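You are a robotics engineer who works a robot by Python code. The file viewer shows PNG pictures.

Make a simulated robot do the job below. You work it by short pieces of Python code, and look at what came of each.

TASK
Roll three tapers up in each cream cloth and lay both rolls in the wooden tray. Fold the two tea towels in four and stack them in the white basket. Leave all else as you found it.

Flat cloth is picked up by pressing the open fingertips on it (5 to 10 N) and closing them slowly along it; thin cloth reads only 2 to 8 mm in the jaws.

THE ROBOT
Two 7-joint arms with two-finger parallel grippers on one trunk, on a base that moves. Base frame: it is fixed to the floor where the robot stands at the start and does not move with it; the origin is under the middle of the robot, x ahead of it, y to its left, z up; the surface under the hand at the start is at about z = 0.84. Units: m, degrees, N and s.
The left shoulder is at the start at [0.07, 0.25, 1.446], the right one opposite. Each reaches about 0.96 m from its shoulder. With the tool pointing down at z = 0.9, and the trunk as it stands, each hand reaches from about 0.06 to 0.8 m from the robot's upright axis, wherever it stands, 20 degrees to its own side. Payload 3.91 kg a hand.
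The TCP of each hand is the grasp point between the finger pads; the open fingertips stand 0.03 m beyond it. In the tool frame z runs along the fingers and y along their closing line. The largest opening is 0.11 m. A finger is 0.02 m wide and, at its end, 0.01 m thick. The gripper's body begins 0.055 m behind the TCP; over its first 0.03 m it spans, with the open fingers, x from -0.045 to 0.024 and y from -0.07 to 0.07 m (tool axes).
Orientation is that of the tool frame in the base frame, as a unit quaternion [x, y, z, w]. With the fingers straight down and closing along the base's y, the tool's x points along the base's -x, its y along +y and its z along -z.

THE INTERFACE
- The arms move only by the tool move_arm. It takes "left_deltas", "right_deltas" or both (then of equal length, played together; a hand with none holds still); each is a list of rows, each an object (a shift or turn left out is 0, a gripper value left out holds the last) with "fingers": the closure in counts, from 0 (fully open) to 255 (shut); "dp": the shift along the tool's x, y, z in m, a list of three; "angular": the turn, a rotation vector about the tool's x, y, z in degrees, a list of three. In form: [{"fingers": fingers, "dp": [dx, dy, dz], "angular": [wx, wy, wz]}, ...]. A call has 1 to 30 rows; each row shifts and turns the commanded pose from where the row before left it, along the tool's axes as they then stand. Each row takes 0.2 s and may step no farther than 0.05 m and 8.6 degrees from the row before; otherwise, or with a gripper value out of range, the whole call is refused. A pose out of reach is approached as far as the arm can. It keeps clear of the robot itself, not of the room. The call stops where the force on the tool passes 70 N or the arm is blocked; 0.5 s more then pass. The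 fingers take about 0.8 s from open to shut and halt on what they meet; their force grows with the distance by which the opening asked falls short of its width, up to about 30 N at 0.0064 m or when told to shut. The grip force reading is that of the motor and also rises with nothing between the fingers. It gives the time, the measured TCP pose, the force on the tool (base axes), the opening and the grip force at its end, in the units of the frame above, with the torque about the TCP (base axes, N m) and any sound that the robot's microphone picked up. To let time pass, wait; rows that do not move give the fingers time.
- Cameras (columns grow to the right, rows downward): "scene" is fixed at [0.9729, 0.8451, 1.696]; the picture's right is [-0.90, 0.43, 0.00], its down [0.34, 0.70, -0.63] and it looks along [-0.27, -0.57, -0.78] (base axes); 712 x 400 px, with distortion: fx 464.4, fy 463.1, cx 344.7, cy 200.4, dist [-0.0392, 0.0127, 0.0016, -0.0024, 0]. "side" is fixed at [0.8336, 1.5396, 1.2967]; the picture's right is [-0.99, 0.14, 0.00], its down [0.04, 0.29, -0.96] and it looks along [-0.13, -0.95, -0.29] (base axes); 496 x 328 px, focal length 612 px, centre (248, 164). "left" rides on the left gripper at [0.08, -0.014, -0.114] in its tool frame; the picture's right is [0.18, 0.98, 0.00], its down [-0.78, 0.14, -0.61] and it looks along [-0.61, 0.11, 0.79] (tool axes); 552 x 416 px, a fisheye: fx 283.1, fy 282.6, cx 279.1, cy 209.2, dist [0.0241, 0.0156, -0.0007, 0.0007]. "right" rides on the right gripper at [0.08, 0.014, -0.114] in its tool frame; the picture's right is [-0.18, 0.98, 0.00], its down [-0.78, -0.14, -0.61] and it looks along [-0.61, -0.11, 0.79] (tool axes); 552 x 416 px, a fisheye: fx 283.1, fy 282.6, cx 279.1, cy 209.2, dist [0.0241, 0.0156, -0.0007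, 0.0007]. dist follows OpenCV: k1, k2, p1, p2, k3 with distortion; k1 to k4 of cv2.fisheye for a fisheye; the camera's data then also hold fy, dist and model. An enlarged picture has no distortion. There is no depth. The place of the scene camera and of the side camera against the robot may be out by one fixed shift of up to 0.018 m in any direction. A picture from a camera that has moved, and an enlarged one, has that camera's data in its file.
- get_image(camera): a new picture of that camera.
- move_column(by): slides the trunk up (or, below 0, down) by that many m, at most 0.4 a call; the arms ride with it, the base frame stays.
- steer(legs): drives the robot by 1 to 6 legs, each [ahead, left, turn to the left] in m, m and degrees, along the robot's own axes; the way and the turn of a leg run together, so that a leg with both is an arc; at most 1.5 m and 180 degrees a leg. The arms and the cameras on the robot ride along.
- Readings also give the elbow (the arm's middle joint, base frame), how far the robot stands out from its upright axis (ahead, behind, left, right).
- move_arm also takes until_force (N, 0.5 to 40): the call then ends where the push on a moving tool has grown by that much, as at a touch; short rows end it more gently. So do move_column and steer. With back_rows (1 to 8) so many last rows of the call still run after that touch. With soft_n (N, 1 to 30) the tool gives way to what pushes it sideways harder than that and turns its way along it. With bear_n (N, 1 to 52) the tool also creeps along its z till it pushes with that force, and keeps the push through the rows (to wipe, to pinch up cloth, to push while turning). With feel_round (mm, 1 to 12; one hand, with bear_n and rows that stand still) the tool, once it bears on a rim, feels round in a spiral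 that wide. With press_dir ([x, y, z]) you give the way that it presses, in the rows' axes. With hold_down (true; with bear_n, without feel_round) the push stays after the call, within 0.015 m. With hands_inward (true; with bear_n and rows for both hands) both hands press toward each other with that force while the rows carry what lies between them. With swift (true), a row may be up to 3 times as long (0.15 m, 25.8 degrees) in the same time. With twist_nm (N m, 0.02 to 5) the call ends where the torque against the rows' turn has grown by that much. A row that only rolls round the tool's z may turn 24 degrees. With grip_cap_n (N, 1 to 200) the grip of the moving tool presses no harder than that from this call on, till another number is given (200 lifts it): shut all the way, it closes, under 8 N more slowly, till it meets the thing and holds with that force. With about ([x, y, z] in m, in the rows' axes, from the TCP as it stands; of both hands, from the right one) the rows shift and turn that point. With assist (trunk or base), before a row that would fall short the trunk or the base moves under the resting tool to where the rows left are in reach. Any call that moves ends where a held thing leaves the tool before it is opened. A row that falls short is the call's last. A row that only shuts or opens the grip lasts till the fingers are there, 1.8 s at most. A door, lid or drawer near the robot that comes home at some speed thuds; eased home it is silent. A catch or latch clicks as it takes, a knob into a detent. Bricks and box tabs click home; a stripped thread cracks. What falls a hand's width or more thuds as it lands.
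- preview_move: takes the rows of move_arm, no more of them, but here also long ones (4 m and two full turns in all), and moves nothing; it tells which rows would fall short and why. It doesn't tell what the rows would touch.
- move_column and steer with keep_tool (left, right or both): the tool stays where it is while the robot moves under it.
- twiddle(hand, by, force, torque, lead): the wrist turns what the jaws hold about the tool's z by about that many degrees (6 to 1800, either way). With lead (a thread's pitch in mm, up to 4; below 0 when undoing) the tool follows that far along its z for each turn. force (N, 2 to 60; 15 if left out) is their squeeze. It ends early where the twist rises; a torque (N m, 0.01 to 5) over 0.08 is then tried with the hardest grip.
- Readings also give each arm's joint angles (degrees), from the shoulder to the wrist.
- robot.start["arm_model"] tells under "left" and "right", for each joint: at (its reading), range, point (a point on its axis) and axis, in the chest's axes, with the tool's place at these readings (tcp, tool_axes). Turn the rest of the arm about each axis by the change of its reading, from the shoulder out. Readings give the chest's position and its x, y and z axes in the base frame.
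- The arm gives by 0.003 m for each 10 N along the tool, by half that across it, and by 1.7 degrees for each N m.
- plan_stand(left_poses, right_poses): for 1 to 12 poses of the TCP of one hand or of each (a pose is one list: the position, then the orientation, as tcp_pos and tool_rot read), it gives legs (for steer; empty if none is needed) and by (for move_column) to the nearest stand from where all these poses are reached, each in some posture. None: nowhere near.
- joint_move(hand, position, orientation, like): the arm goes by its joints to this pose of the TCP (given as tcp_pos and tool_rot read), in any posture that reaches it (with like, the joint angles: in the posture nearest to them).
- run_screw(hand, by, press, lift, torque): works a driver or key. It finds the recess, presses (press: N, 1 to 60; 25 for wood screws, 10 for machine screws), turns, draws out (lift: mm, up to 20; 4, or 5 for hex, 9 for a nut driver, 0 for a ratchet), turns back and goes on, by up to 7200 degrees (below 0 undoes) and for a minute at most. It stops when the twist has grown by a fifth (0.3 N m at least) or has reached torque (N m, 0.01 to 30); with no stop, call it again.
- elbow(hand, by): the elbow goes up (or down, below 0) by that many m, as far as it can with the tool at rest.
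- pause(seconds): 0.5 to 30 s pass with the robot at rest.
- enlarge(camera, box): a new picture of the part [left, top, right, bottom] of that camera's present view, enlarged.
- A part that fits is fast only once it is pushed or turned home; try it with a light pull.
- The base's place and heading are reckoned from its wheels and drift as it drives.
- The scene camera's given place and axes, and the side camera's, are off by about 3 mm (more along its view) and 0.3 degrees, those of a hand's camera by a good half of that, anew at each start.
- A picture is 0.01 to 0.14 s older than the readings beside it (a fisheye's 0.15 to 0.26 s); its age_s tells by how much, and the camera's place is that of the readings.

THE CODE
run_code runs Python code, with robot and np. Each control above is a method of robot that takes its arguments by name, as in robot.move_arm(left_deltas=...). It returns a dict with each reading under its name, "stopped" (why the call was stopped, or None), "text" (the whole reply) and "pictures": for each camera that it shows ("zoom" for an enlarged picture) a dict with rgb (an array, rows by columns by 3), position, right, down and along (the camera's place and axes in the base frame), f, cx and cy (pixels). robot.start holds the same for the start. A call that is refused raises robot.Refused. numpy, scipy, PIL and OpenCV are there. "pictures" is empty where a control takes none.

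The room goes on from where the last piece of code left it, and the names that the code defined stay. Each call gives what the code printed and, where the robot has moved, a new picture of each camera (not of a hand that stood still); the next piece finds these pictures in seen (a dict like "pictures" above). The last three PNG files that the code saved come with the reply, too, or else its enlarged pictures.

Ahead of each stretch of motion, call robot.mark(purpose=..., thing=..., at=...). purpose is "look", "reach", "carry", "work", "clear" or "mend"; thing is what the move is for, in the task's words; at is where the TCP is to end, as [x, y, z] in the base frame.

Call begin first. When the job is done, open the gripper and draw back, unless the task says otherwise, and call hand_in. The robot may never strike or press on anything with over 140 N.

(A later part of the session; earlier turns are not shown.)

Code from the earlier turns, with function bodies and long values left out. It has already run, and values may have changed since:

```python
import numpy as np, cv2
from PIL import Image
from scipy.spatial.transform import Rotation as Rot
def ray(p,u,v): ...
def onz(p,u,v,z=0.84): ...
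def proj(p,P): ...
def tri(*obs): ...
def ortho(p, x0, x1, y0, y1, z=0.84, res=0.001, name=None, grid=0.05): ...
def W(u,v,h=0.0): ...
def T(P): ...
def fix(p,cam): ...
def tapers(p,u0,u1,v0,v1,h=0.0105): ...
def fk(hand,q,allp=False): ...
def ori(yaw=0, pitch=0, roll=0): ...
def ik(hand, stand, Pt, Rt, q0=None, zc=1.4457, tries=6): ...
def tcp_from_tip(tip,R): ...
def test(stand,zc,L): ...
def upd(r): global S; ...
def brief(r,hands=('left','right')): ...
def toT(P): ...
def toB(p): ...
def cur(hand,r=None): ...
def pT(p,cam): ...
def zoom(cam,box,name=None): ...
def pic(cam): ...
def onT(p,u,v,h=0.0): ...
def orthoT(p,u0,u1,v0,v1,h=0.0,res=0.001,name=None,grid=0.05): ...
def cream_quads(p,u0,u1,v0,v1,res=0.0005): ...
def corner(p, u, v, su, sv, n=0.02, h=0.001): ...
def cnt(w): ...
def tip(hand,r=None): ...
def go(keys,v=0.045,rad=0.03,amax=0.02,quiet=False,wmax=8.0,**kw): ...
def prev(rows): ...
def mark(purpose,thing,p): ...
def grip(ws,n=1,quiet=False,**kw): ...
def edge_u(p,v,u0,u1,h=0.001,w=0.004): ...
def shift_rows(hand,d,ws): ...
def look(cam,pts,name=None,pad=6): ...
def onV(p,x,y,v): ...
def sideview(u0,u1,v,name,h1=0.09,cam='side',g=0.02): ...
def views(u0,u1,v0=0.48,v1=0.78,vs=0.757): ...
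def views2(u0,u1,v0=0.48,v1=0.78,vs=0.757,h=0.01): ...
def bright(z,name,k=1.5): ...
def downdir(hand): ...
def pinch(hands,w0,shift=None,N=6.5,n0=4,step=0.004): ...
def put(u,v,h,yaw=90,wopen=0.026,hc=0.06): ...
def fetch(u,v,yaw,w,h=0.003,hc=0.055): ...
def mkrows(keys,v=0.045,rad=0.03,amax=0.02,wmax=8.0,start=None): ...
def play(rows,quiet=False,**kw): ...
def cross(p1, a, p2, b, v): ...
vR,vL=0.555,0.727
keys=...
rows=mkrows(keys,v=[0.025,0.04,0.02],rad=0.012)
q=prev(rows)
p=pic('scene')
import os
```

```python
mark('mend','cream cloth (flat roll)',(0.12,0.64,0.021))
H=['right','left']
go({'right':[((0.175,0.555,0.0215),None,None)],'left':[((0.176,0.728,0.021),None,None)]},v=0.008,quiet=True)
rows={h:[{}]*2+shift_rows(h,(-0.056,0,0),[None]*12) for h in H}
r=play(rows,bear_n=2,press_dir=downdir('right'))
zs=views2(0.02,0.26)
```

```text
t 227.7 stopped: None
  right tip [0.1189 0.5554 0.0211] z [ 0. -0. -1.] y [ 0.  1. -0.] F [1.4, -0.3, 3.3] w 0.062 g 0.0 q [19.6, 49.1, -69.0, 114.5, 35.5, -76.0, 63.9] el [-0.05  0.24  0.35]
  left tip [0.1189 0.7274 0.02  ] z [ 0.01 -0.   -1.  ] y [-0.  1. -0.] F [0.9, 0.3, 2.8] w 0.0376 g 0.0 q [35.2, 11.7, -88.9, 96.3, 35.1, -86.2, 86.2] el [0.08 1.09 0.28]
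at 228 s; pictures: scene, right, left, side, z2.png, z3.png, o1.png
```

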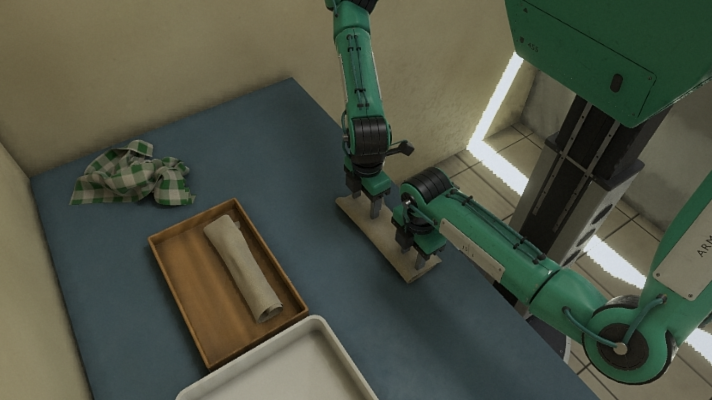

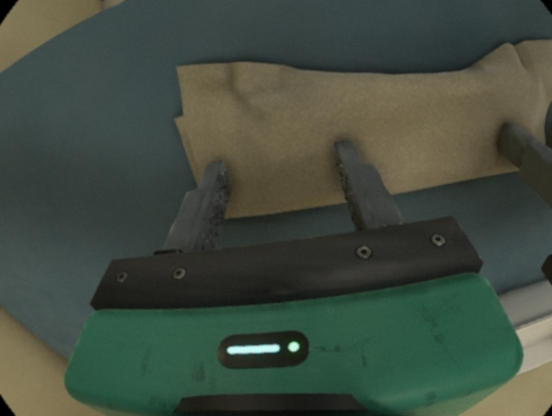

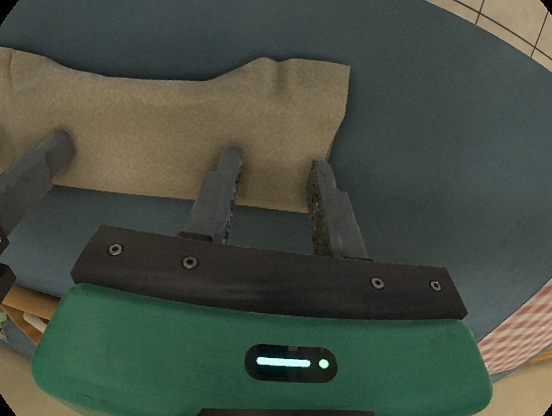

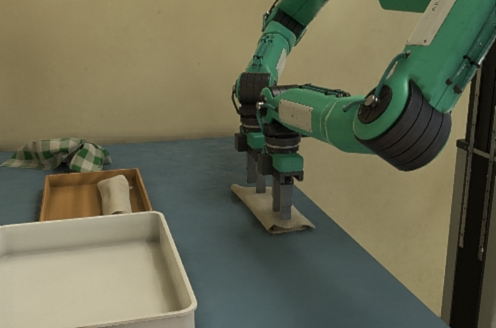

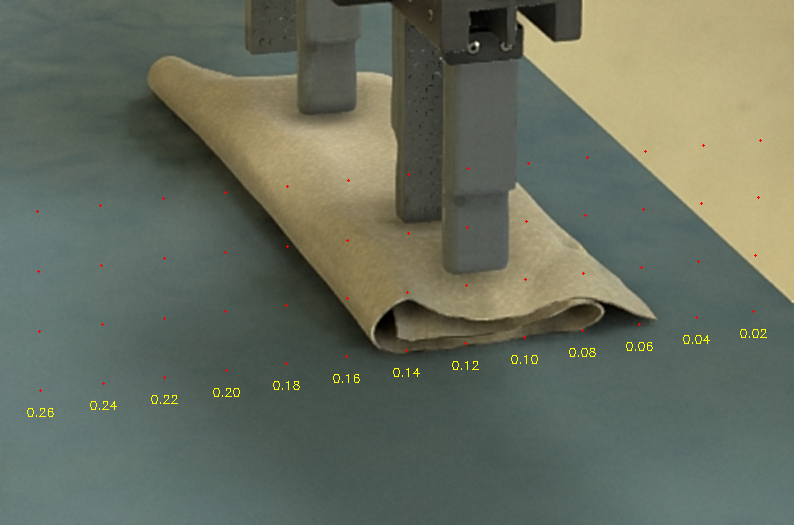

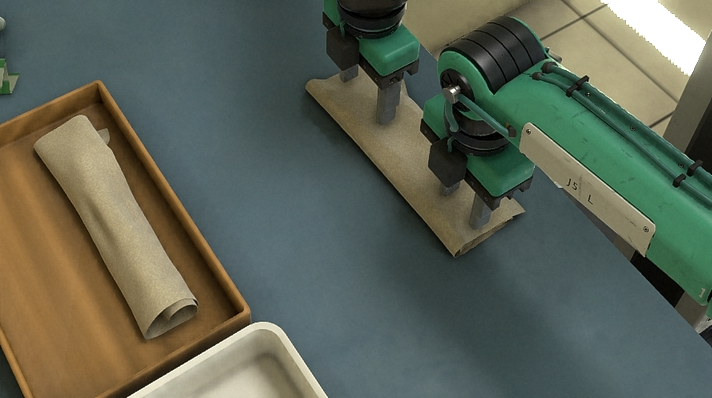

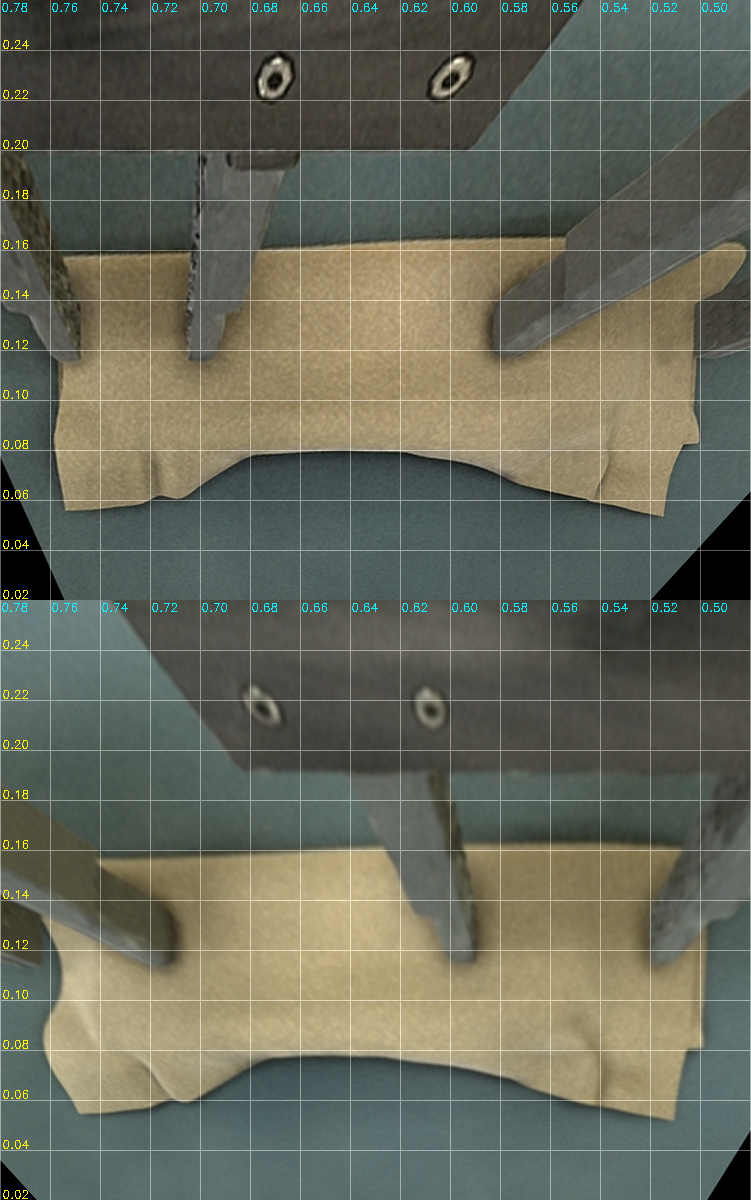

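```python
A=zoom('left',[200,30,380,150]); B=zoom('right',[150,30,330,150])
ims=[orthoT(A,0.04,0.11,0.67,0.78,h=0.002,res=0.00015,grid=0.01),orthoT(B,0.04,0.11,0.49,0.60,h=0.002,res=0.00015,grid=0.01)]
Image.fromarray(np.clip(np.hstack(ims)*1.5,0,255).astype(np.uint8)).save('o1.png')
for v in (0.70,0.71,0.72,0.73,0.74,0.75): print('L',v,edge_u(A,v,0.04,0.09,h=0.002,w=0.002))
for v in (0.52,0.53,0.54,0.55,0.56,0.57): print('R',v,edge_u(B,v,0.04,0.09,h=0.002,w=0.002))
def ori2(yaw=0,pitch=0,roll=0): return Rot.from_euler('z',yaw,degrees=True).as_matrix()@ori(0,pitch,roll)
K={'right':[((0.112,0.553,0.04),ori2(-2,-8),0.05),((0.068,0.54,0.034),ori2(-11,-40),0.03),((0.07,0.54,0.013),ori2(-12,-44),0.03)],
   'left':[((0.112,0.728,0.04),ori2(1,-8),0.035),((0.068,0.729,0.034),ori2(5,-40),0.03),((0.07,0.729,0.012),ori2(6,-44),0.03)]}
rows=mkrows(K,v=0.03,rad=0.02); q=prev(rows); print(q['text'][:600]); print(len(rows['left']))
```

```text
L 0.7 0.067
L 0.71 0.062
L 0.72 0.0618
L 0.73 0.059
L 0.74 0.0578
L 0.75 0.057
R 0.52 0.055
R 0.53 0.0572
R 0.54 0.059
R 0.55 0.061
R 0.56 0.064
R 0.57 0.0672
8 rows: every row is in reach
every row is in reach
8
at 228 s; pictures: scene, side, o1.png
```

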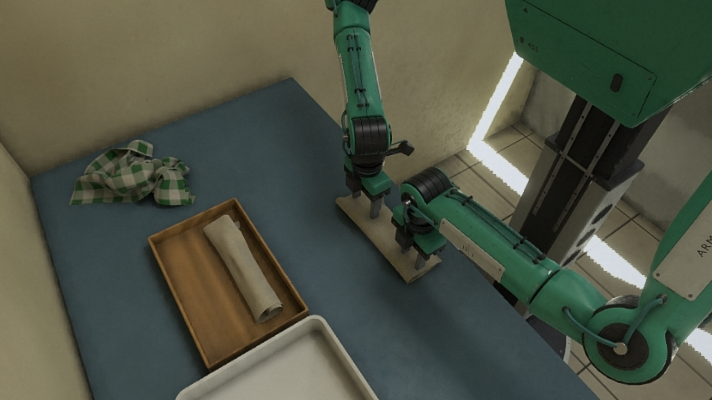

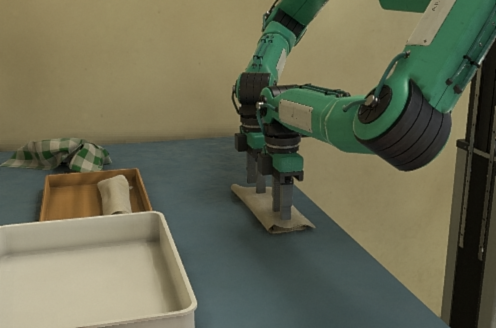

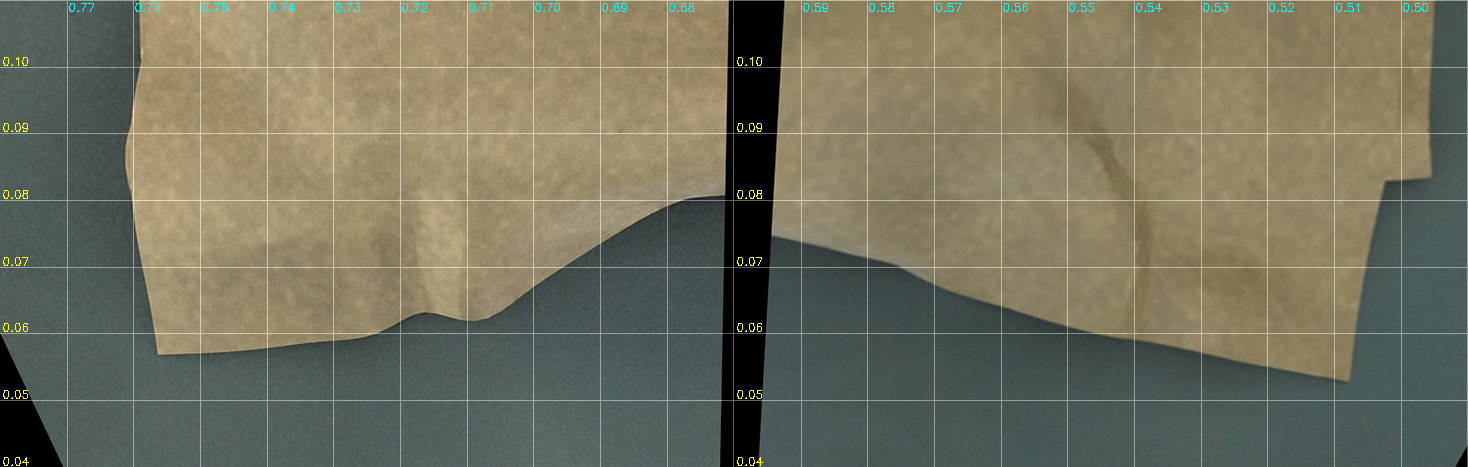

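```python
mark('reach','cream cloth outer flap',(0.07,0.63,0.008))
K={'right':[((0.114,0.553,0.04),ori2(-2,-8),0.05),((0.066,0.534,0.036),ori2(-11,-40),0.03),((0.068,0.534,0.016),ori2(-12,-44),0.03)],
   'left':[((0.114,0.728,0.04),ori2(1,-8),0.035),((0.068,0.731,0.036),ori2(5,-40),0.03),((0.070,0.731,0.015),ori2(6,-44),0.03)]}
go(K,v=0.02,rad=0.02,wmax=6)
go({'right':[((0.070,0.534,0.0095),None,None)],'left':[((0.0715,0.731,0.0085),None,None)]},v=0.008,quiet=True)
r=pinch(H,0.03,{'right':(0,.006,0),'left':(0,-.006,0)},N=6)
sideview(0.02,0.22,0.757,'z2.png',h1=0.07)
A=zoom('left',[150,60,400,260],'zl.png'); B=zoom('right',[150,60,400,260],'zr.png')
```

```text
t 230.0 stopped: None
  right tip [0.0675 0.5345 0.015 ] z [ 0.68 -0.15 -0.72] y [0.21 0.98 0.  ] F [0.2, -0.3, 0.3] w 0.0306 g 0.0 q [-4.7, 49.3, -73.3, 116.9, -38.2, -73.1, 104.6] el [-0.17  0.24  0.33]
  left tip [0.0715 0.731  0.014 ] z [ 0.69  0.07 -0.72] y [-0.11  0.99 -0.  ] F [-0.2, -0.6, -0.1] w 0.0308 g 0.1 q [27.8, 6.6, -111.3, 96.9, -16.3, -100.5, 114.9] el [0.03 1.06 0.25]
t 231.6 stopped: None
  right tip [0.0701 0.5337 0.0075] z [ 0.68 -0.15 -0.72] y [0.21 0.98 0.  ] F [0.9, -1.2, 8.4] w 0.0306 g 0.7 q [-4.6, 48.8, -73.1, 115.3, -38.3, -72.1, 104.8] el [-0.17  0.25  0.33]
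  left tip [0.0706 0.7308 0.0063] z [ 0.7   0.07 -0.71] y [-0.11  0.99 -0.  ] F [1.7, 0.4, 8.3] w 0.0308 g 0.1 q [27.3, 6.4, -111.4, 95.4, -16.9, -99.4, 115.4] el [0.03 1.06 0.25]
t 235.4 stopped: None
  right tip [0.0701 0.5409 0.0074] z [ 0.68 -0.14 -0.72] y [0.2  0.98 0.  ] F [-0.2, 1.6, 5.2] w 0.002 g 30.6 q [-4.6, 48.0, -73.0, 115.4, -38.1, -72.3, 103.9] el [-0.17  0.25  0.32]
  left tip [0.0696 0.7243 0.0063] z [ 0.7   0.07 -0.71] y [-0.1   0.99 -0.  ] F [0.5, -2.2, 5.2] w 0.0018 g 30.3 q [26.8, 5.7, -111.0, 94.7, -17.1, -99.5, 114.8] el [0.02 1.05 0.25]
at 235 s; pictures: scene, right, left, side, z2.png, zl.png, zr.png
```

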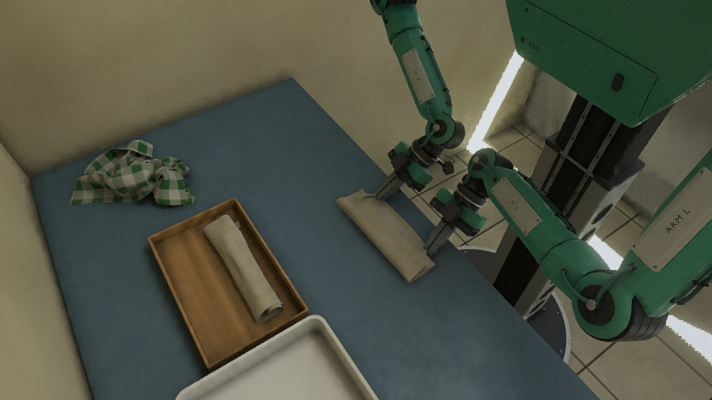

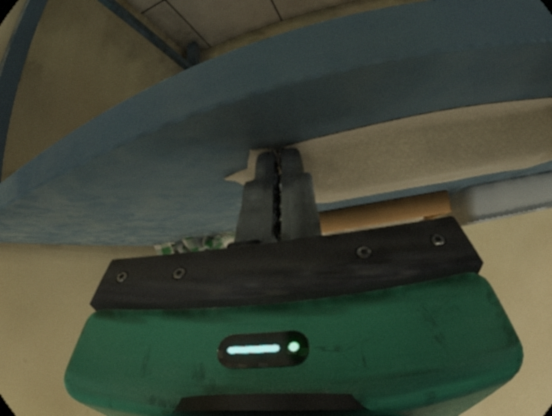

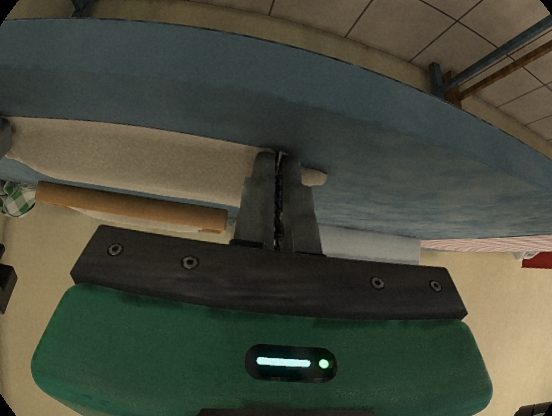

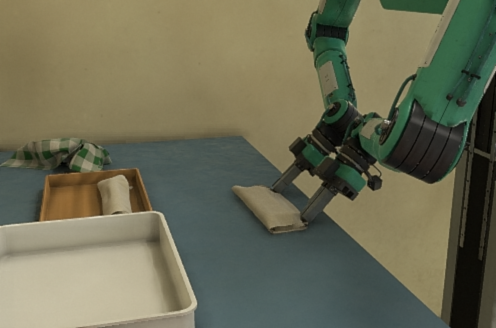

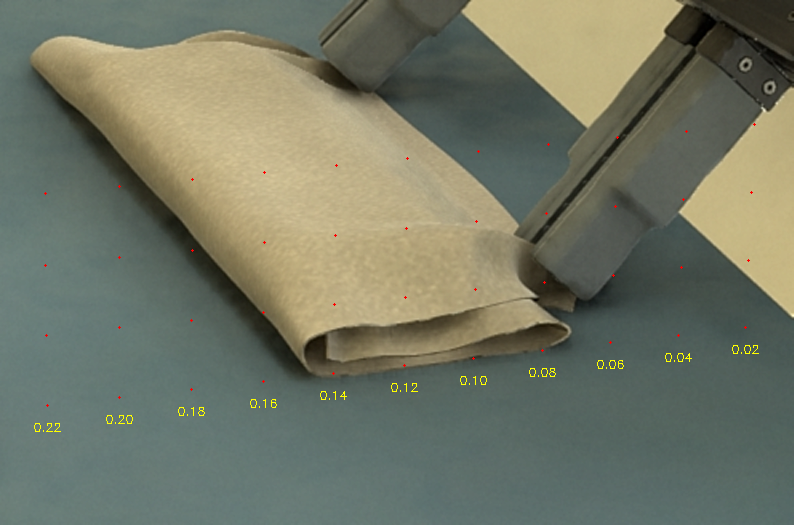

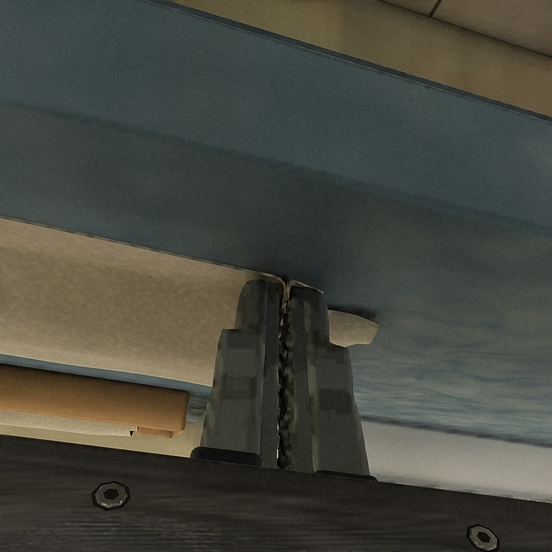

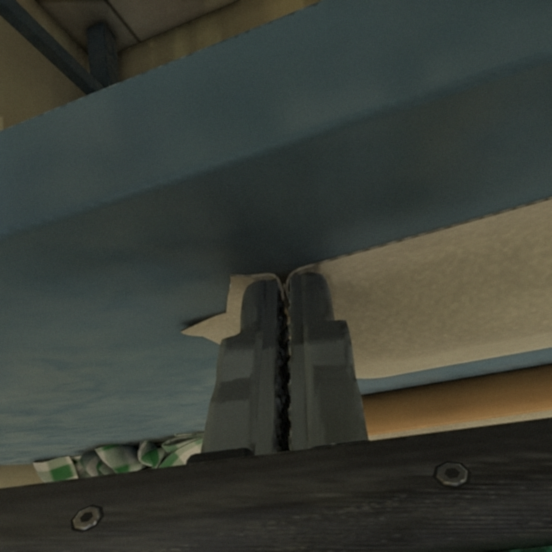

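```python
mark('work','cream cloth outer flap',(0.29,0.63,0.009))
path=[(0.083,0.055,-32),(0.135,0.086,-12),(0.19,0.076,6),(0.232,0.04,20),(0.255,0.013,26),(0.29,0.009,26)]
K={'right':[((u+0.003*min(i,2),0.541,h),ori2(-12*max(0,1-(i+1)/3),p),None) for i,(u,h,p) in enumerate(path)],
   'left':[((u,0.7245,h),ori2(6*max(0,1-(i+1)/3),p),None) for i,(u,h,p) in enumerate(path)]}
rows=mkrows(K,v=[0.018,0.022,0.022,0.02,0.014,0.007],rad=0.02,wmax=6); q=prev(rows); print(q['text'][:300],len(rows['left']))
assert 'every row' in q['text']
r=play(rows)
sideview(0.08,0.32,0.757,'z2.png',h1=0.07)
zs=look('scene',[(0.08,0.48,0),(0.36,0.48,0),(0.08,0.78,0),(0.36,0.78,0)]); bright(zs,'z3.png',1.5)
A=pic('left'); B=pic('right')
ims=[orthoT(p,0.08,0.32,0.48,0.78,h=0.01,res=0.0005,grid=0.02) for p in(A,B)]
Image.fromarray(np.clip(np.hstack(ims)*1.5,0,255).astype(np.uint8)).save('o1.png')
```

```text
21 rows: every row is in reach
every row is in reach 21
t 240.1 stopped: None
  right tip [0.2959 0.5408 0.0066] z [-0.44  0.01 -0.9 ] y [0.01 1.   0.  ] F [-1.0, 2.4, 0.8] w 0.002 g 29.9 q [40.4, 27.9, -63.7, 65.3, 65.1, -93.6, 32.0] el [0.09 0.36 0.33]
  left tip [0.2902 0.724  0.0077] z [-0.44 -0.   -0.9 ] y [-0.  1. -0.] F [0.1, -2.6, -0.4] w 0.0018 g 30.1 q [46.4, -5.6, -71.3, 42.5, 63.3, -89.8, 45.4] el [0.14 0.98 0.34]
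at 240 s; pictures: scene, right, left, side, z2.png, z3.png, o1.png
```

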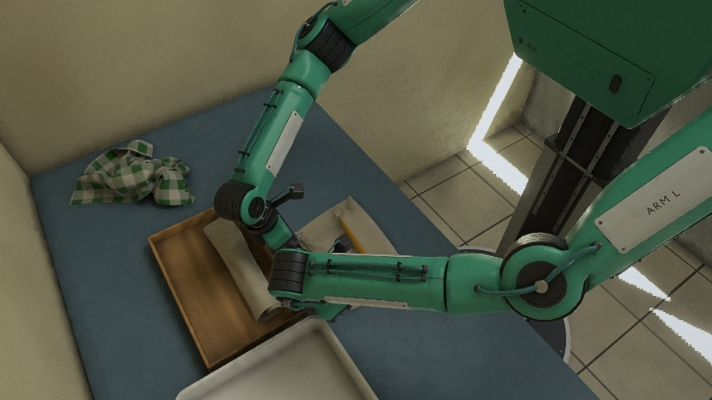

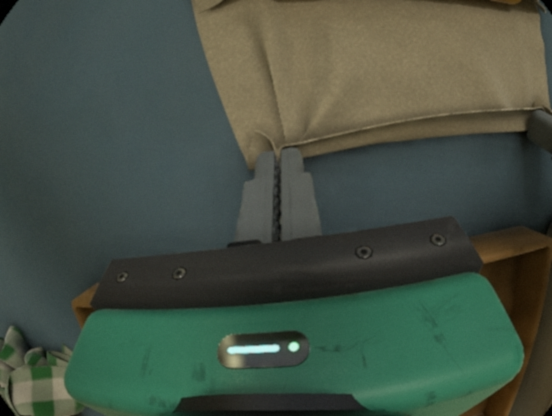

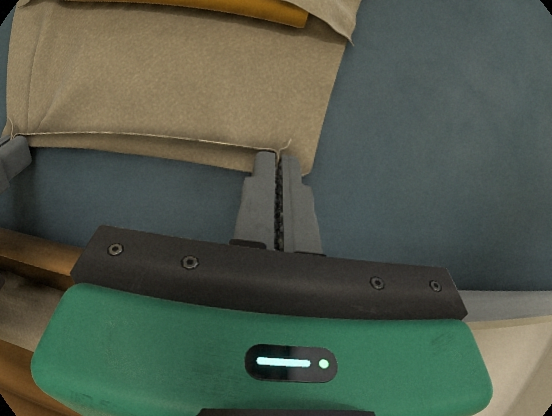

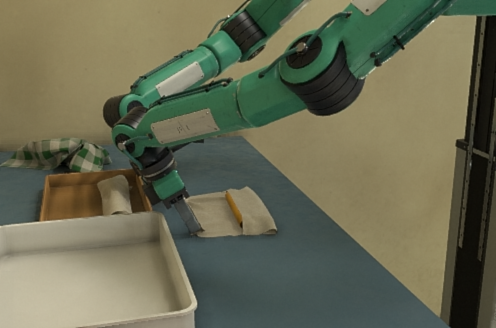

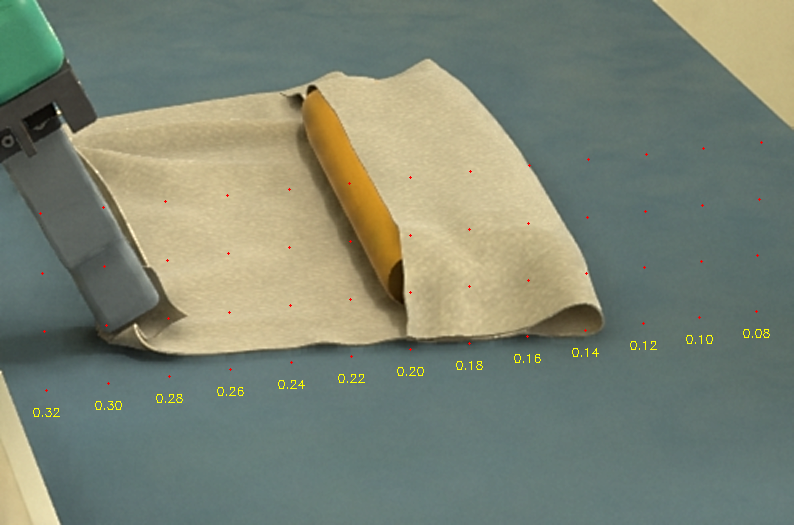

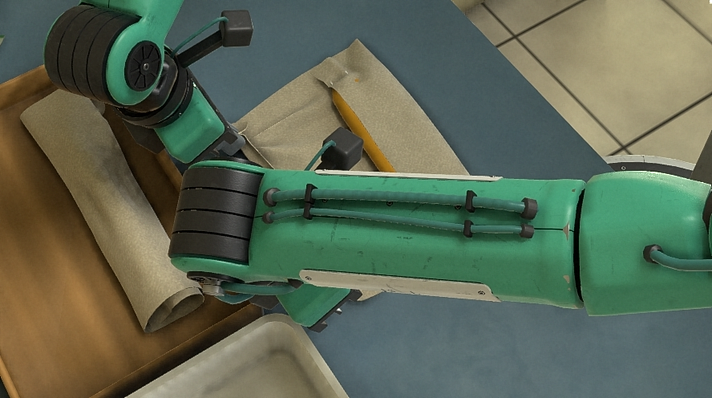

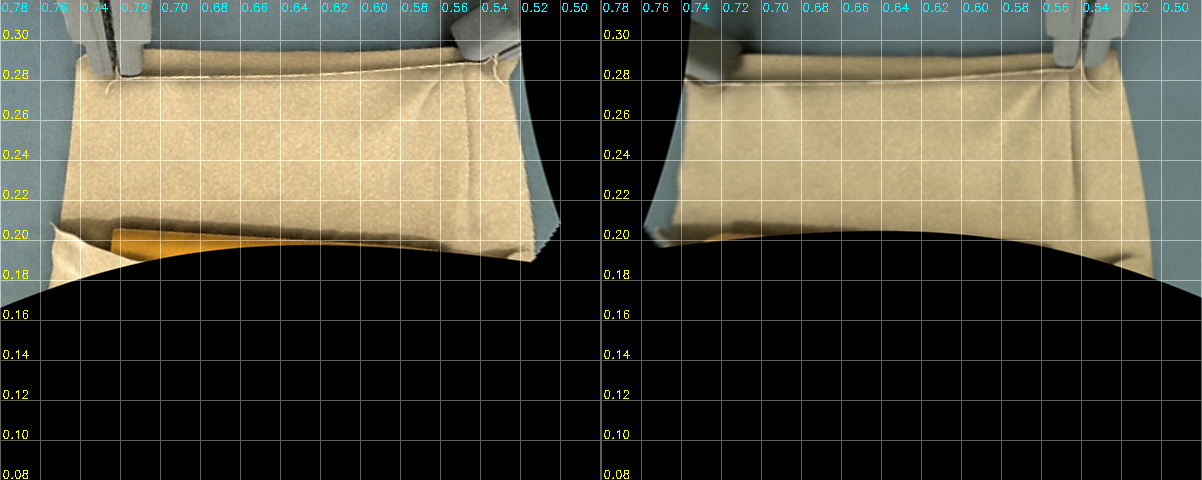

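```python
mark('reach','tapers',(0.17,0.635,0.04))
K={'right':[((0.299,0.539,0.007),None,0.018),((0.309,0.537,0.010),ori2(0,24),0.03),((0.312,0.537,0.05),ori(5,16),0.04),((0.22,0.58,0.075),ori(60,0),0.075),((0.17,0.633,0.06),ori(88,0),0.082),((0.17,0.633,0.04),ori(88,0),0.082)]}
rows=mkrows(K,v=[0.002,0.005,0.02,0.035,0.03,0.015],rad=0.015); q=prev(rows); print(q['text'][:300],len(rows['right']))
assert 'every row' in q['text']
r=play(rows)
sideview(0.08,0.32,0.757,'z2.png',h1=0.07)
A=pic('left'); B=zoom('right',[100,20,460,300],'zr.png')
ims=[orthoT(p,0.10,0.32,0.48,0.78,h=0.011,res=0.0004,grid=0.02) for p in(A,pic('right'))]
Image.fromarray(np.clip(np.hstack(ims)*1.5,0,255).astype(np.uint8)).save('o1.png')
```

```text
19 rows: every row is in reach
every row is in reach 19
t 244.3 stopped: None
  right tip [0.1702 0.6314 0.0397] z [ 0.  0. -1.] y [-1.    0.04 -0.  ] F [0.0, -0.3, 0.3] w 0.082 g 0.1 q [38.0, 39.7, -84.0, 109.4, 42.6, -77.7, -15.0] el [0.05 0.29 0.35]
at 244 s; pictures: scene, right, side, z2.png, zr.png, o1.png
```

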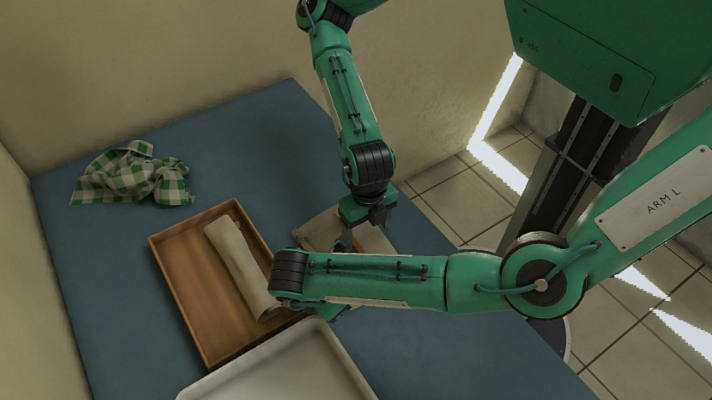

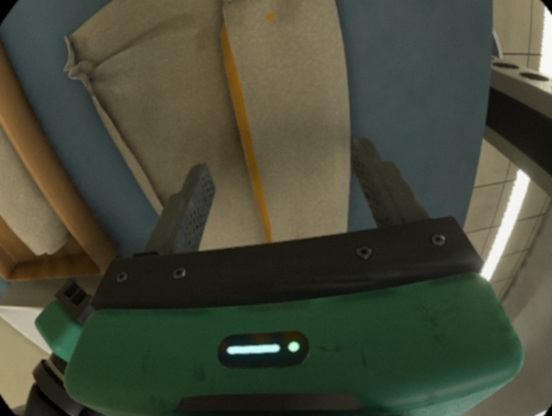

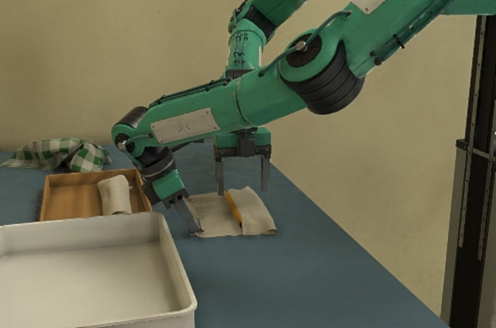

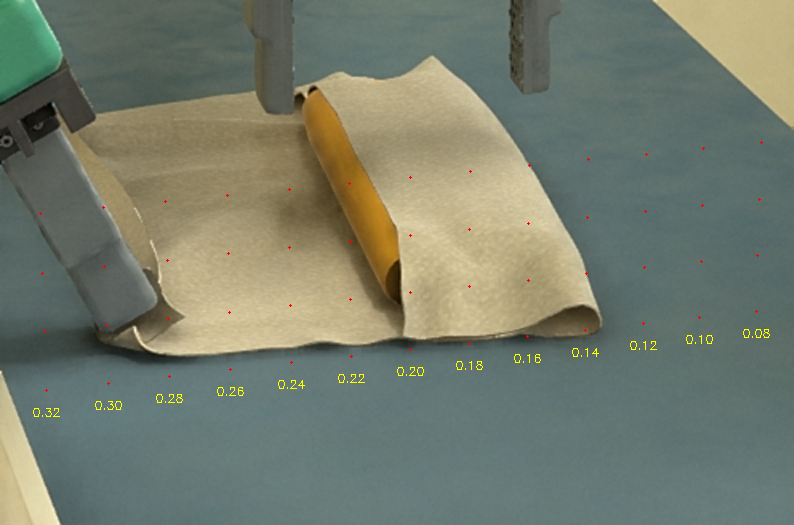

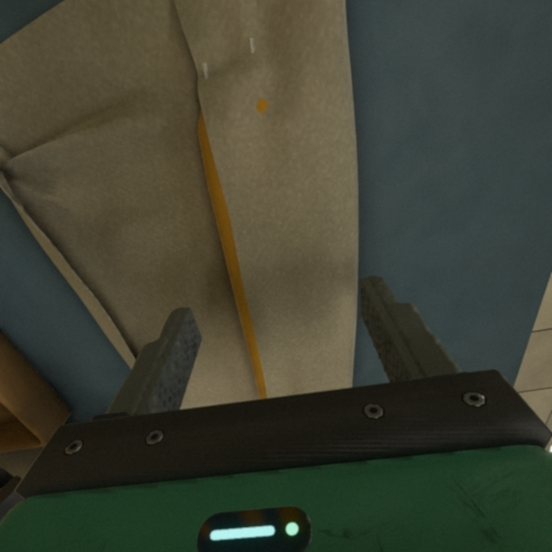

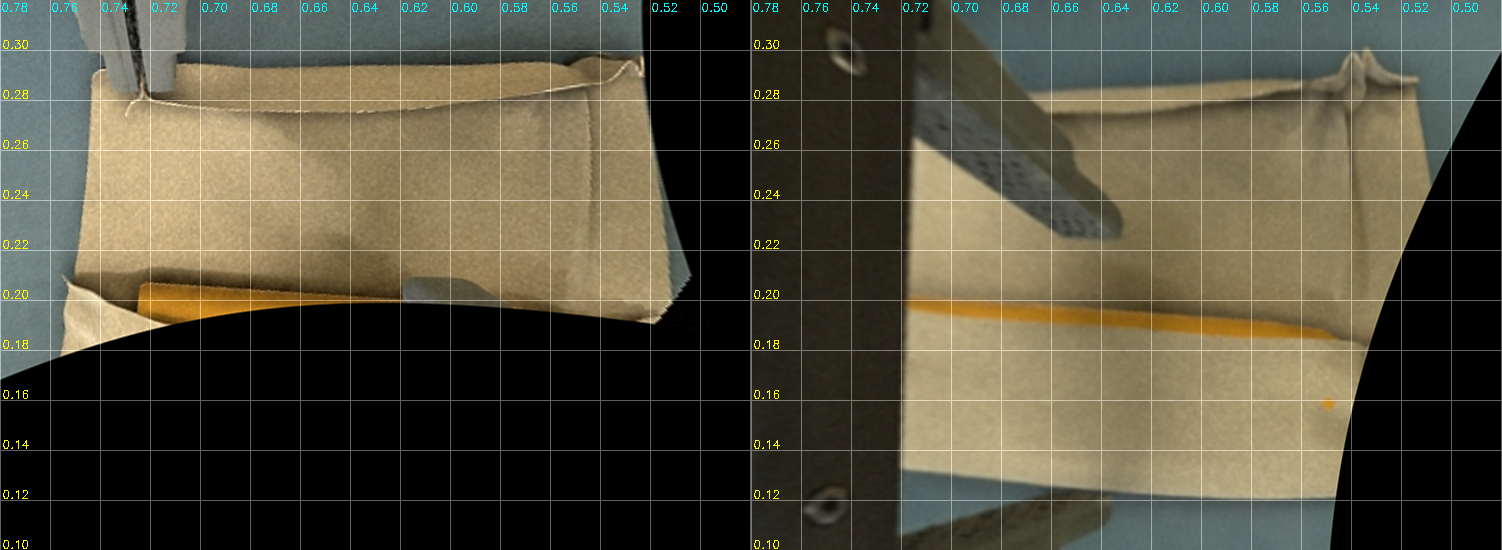

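```python
mark('work','tapers (bunch them)',(0.165,0.635,0.002))
go({'right':[((0.163,0.635,0.025),ori(86,0),0.088),((0.1635,0.635,0.0095),ori(86,0),0.088)]},v=[0.012,0.008],quiet=True)
play({'right':shift_rows('right',(0.001,0,0),[0.078,0.069,0.063,0.058])+[{}]})
play({'right':shift_rows('right',(0,0,-0.0075),[None]*4)+[{}]})
sideview(0.10,0.26,0.72,'z2.png',h1=0.07)
B=zoom('right',[180,20,400,240],'zr.png')
```

```text
t 247.0 stopped: None
  right tip [0.1643 0.635  0.01  ] z [ 0.    0.01 -1.  ] y [-1.    0.07 -0.  ] F [0.3, 0.4, 0.5] w 0.0604 g 6.9 q [35.6, 38.2, -84.5, 105.8, 40.3, -75.0, -13.7] el [0.04 0.3  0.34]
t 248.1 stopped: None
  right tip [0.1656 0.6353 0.0054] z [ 0.01  0.01 -1.  ] y [-1.    0.07 -0.01] F [1.1, 0.1, 7.9] w 0.0606 g 7.5 q [35.4, 37.9, -84.5, 105.0, 39.9, -74.4, -13.9] el [0.04 0.3  0.34]
at 248 s; pictures: scene, right, side, z2.png, zr.png
```

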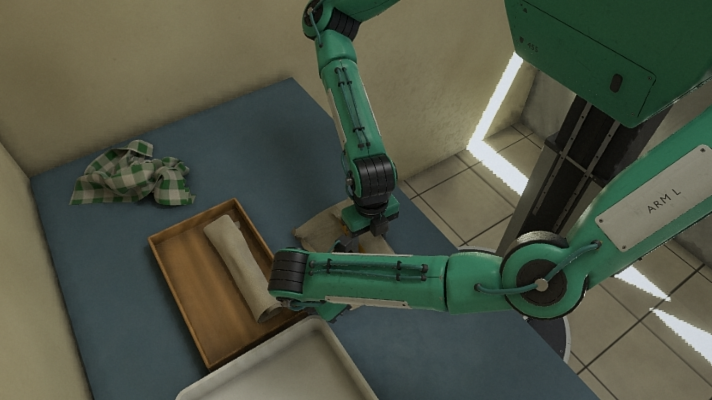

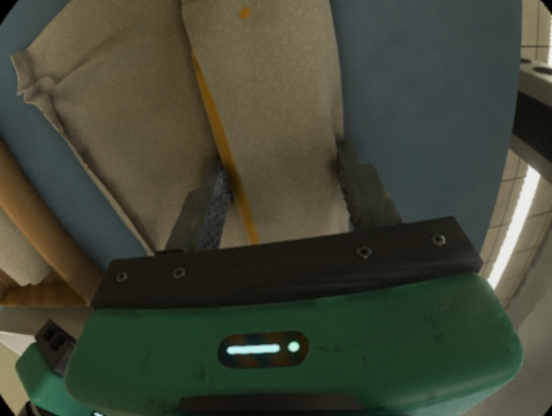

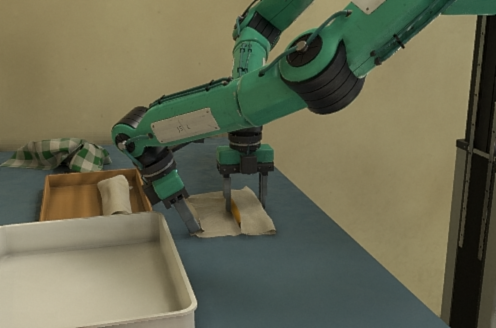

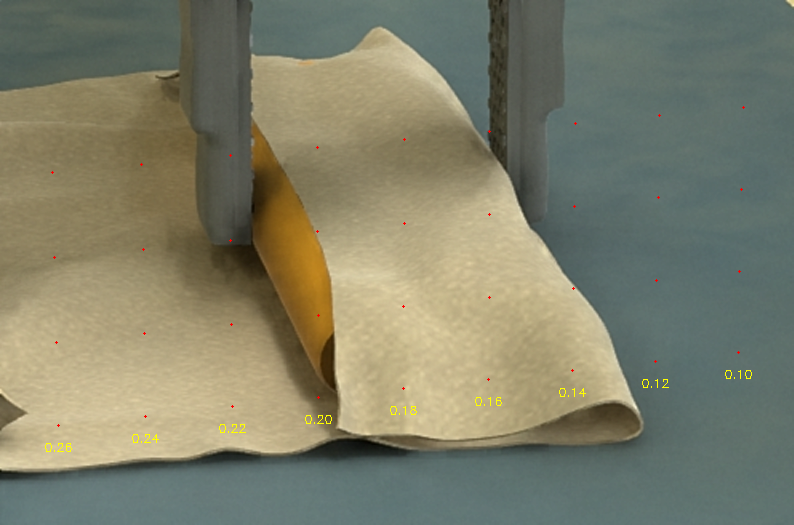

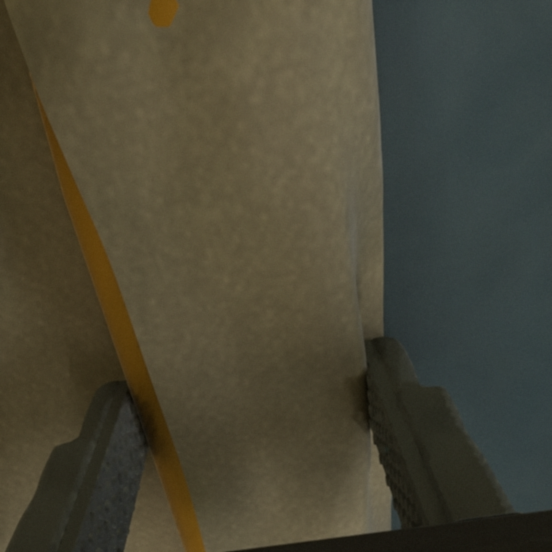

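```python
mark('mend','tapers (part them)',(0.133,0.643,0.02))
go({'right':[((0.1655,0.635,0.006),None,0.07),((0.165,0.638,0.034),None,0.066),((0.16,0.643,0.034),None,0.011),((0.16,0.643,0.026),None,0.011)]},v=[0.001,0.015,0.003,0.006],rad=0.004,quiet=True)
go({'right':[((0.16,0.643,0.0207),None,None)]},v=0.005)
r=play({'right':[{}]*2+shift_rows('right',(-0.028,-0.002,0),[None]*8)},bear_n=1.5,press_dir=downdir('right'))
sideview(0.08,0.24,0.72,'z2.png',h1=0.07)
B=zoom('right',[130,0,400,270],'zr.png')
zs=look('scene',[(0.08,0.48,0),(0.30,0.48,0),(0.08,0.78,0),(0.30,0.78,0)]); bright(zs,'z3.png',1.5)
```

```text
t 251.7 stopped: None
  right tip [0.1603 0.6425 0.0204] z [ 0.    0.01 -1.  ] y [-1.    0.07 -0.  ] F [0.2, -0.2, 0.3] w 0.0106 g 0.1 q [35.6, 37.8, -84.1, 107.5, 40.2, -76.8, -12.6] el [0.04 0.3  0.34]
t 254.2 stopped: None
  right tip [0.1325 0.6407 0.0205] z [ 0.  0. -1.] y [-1.    0.07 -0.  ] F [1.4, 0.2, 2.9] w 0.0108 g 0.6 q [33.6, 39.1, -85.0, 110.8, 37.4, -77.3, -10.1] el [0.03 0.3  0.34]
at 254 s; pictures: scene, right, side, z2.png, zr.png, z3.png
```

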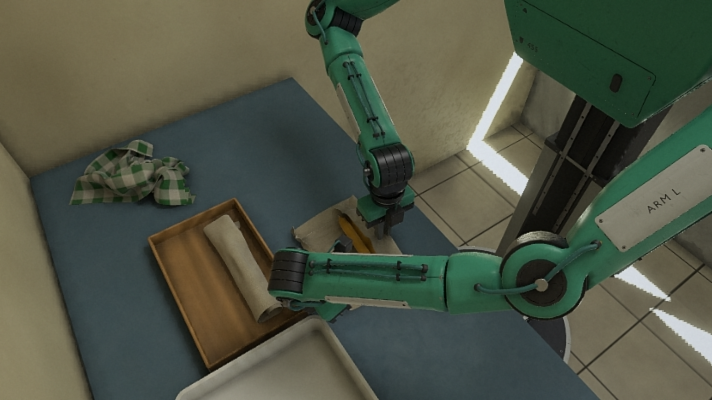

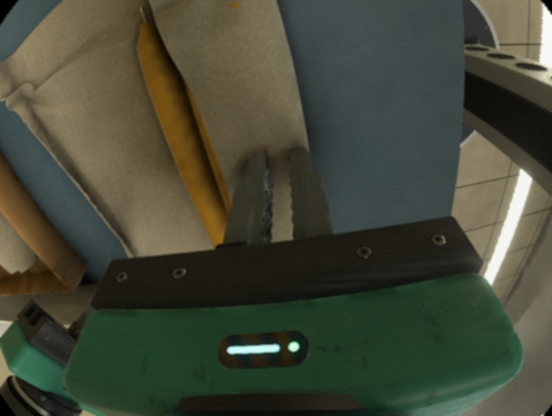

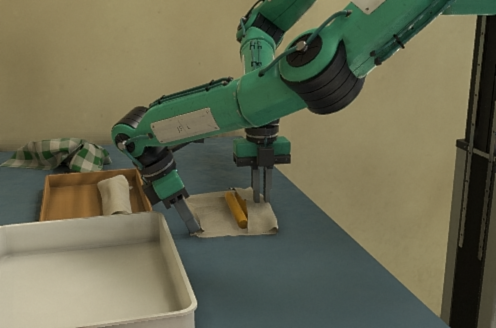

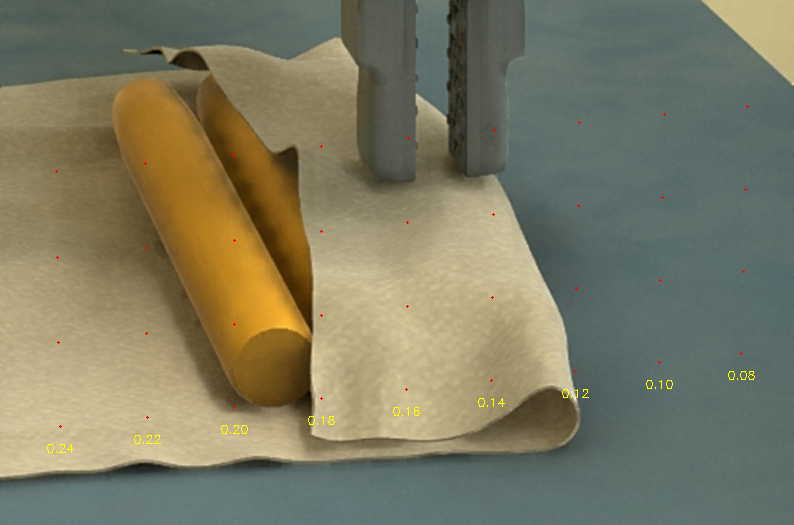

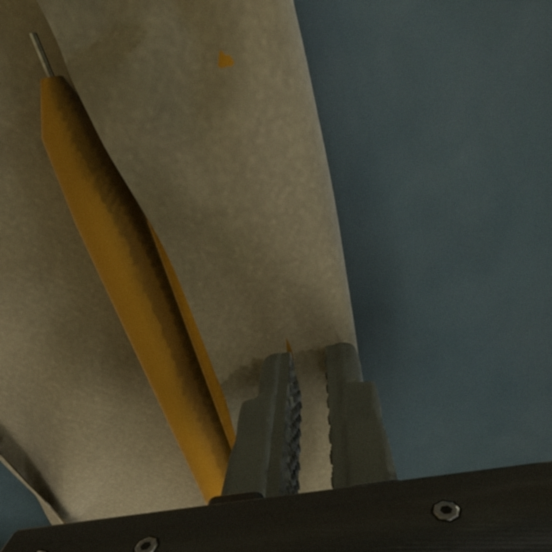

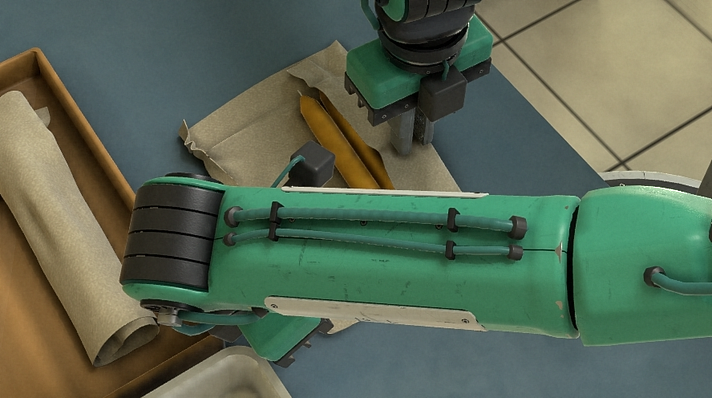

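```python
B=zoom('right',[110,0,380,270]); 
im=orthoT(B,0.09,0.22,0.50,0.72,h=0.011,res=0.0002,grid=0.01)
Image.fromarray(np.clip(im*2.0,0,255).astype(np.uint8)).save('o1.png')
z=look('side',[(0.15,0.73,0),(0.21,0.73,0),(0.15,0.54,0.03),(0.21,0.54,0.03)]); bright(z,'z2.png',1.5)
zs=look('scene',[(0.13,0.52,0),(0.2,0.52,0),(0.13,0.68,0),(0.2,0.68,0)])
im=orthoT(zs,0.09,0.22,0.50,0.72,h=0.011,res=0.0002,grid=0.01)
Image.fromarray(np.clip(im*2.0,0,255).astype(np.uint8)).save('z3.png')
print(B['position'])
```

```text
[0.11274293 0.56093711 0.1637    ]
at 254 s; pictures: o1.png, z2.png, z3.png
```

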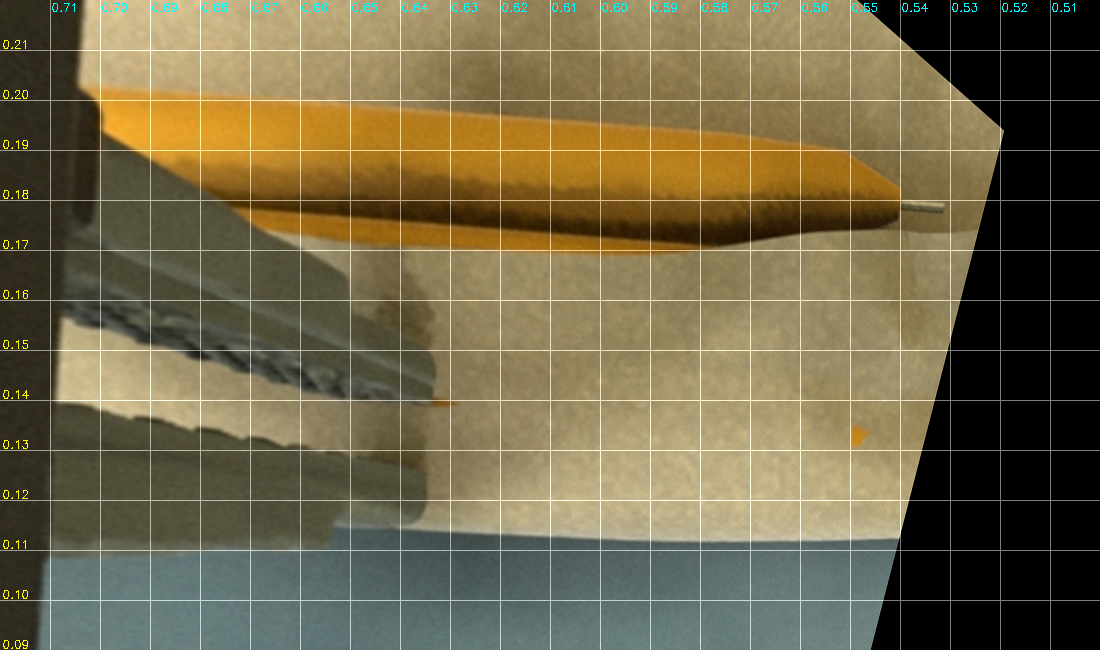

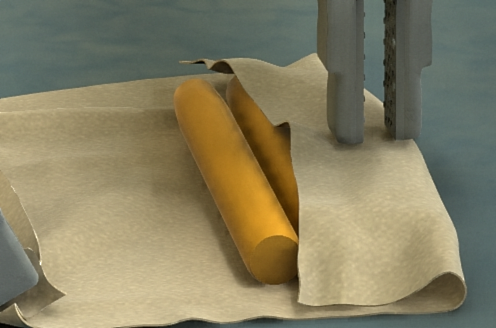

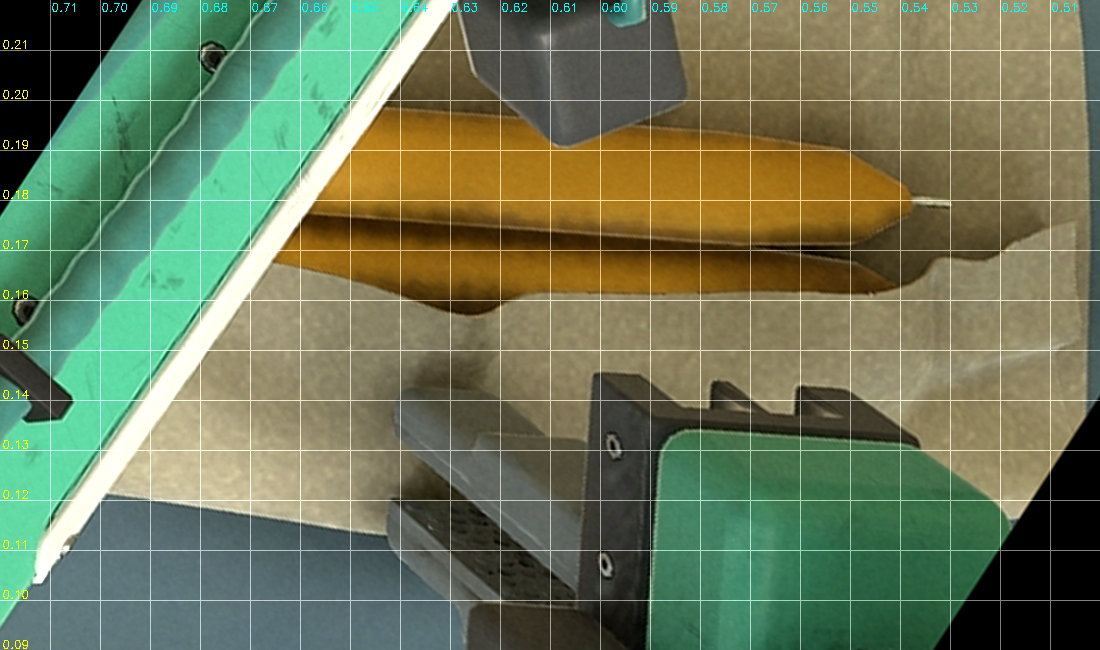

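```python
mark('mend','tapers (part them)',(0.143,0.637,0.02))
go({'right':[((0.1325,0.6407,0.03),None,0.008),((0.1725,0.638,0.03),None,0.0),((0.1725,0.638,0.0245),None,0.0)]},v=[0.01,0.012,0.006],rad=0.005,quiet=True)
go({'right':[((0.1725,0.638,0.0203),None,None)]},v=0.005)
r=play({'right':[{}]*2+shift_rows('right',(-0.03,0.002,0),[None]*8)},bear_n=1.5,press_dir=downdir('right'))
def taperviews(u0=0.09,u1=0.22):
    B=zoom('right',[110,0,380,270]); im=orthoT(B,u0,u1,0.50,0.72,h=0.011,res=0.00025,grid=0.01)
    zs=look('scene',[(u0,0.52,0),(u1,0.52,0),(u0,0.70,0),(u1,0.70,0)]); im2=orthoT(zs,u0,u1,0.50,0.72,h=0.011,res=0.00025,grid=0.01)
    Image.fromarray(np.clip(np.vstack([im,im2])*2.0,0,255).astype(np.uint8)).save('o1.png')
    sideview(u0,u1,0.72,'z2.png',h1=0.06)
taperviews()
```

```text
t 256.7 stopped: None
  right tip [0.1727 0.6388 0.0203] z [-0.    0.01 -1.  ] y [-1.    0.07  0.  ] F [0.1, -0.3, 1.6] w 0.0 g 23.6 q [36.1, 37.8, -83.2, 106.1, 41.3, -76.5, -14.3] el [0.04 0.3  0.34]
t 259.1 stopped: None
  right tip [0.1421 0.6407 0.0207] z [-0.    0.01 -1.  ] y [-1.    0.07  0.  ] F [0.1, 0.0, 3.2] w 0.0 g 23.3 q [33.9, 38.8, -84.1, 109.7, 38.5, -77.3, -11.4] el [0.03 0.3  0.34]
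at 259 s; pictures: scene, right, side, o1.png, z2.png
```

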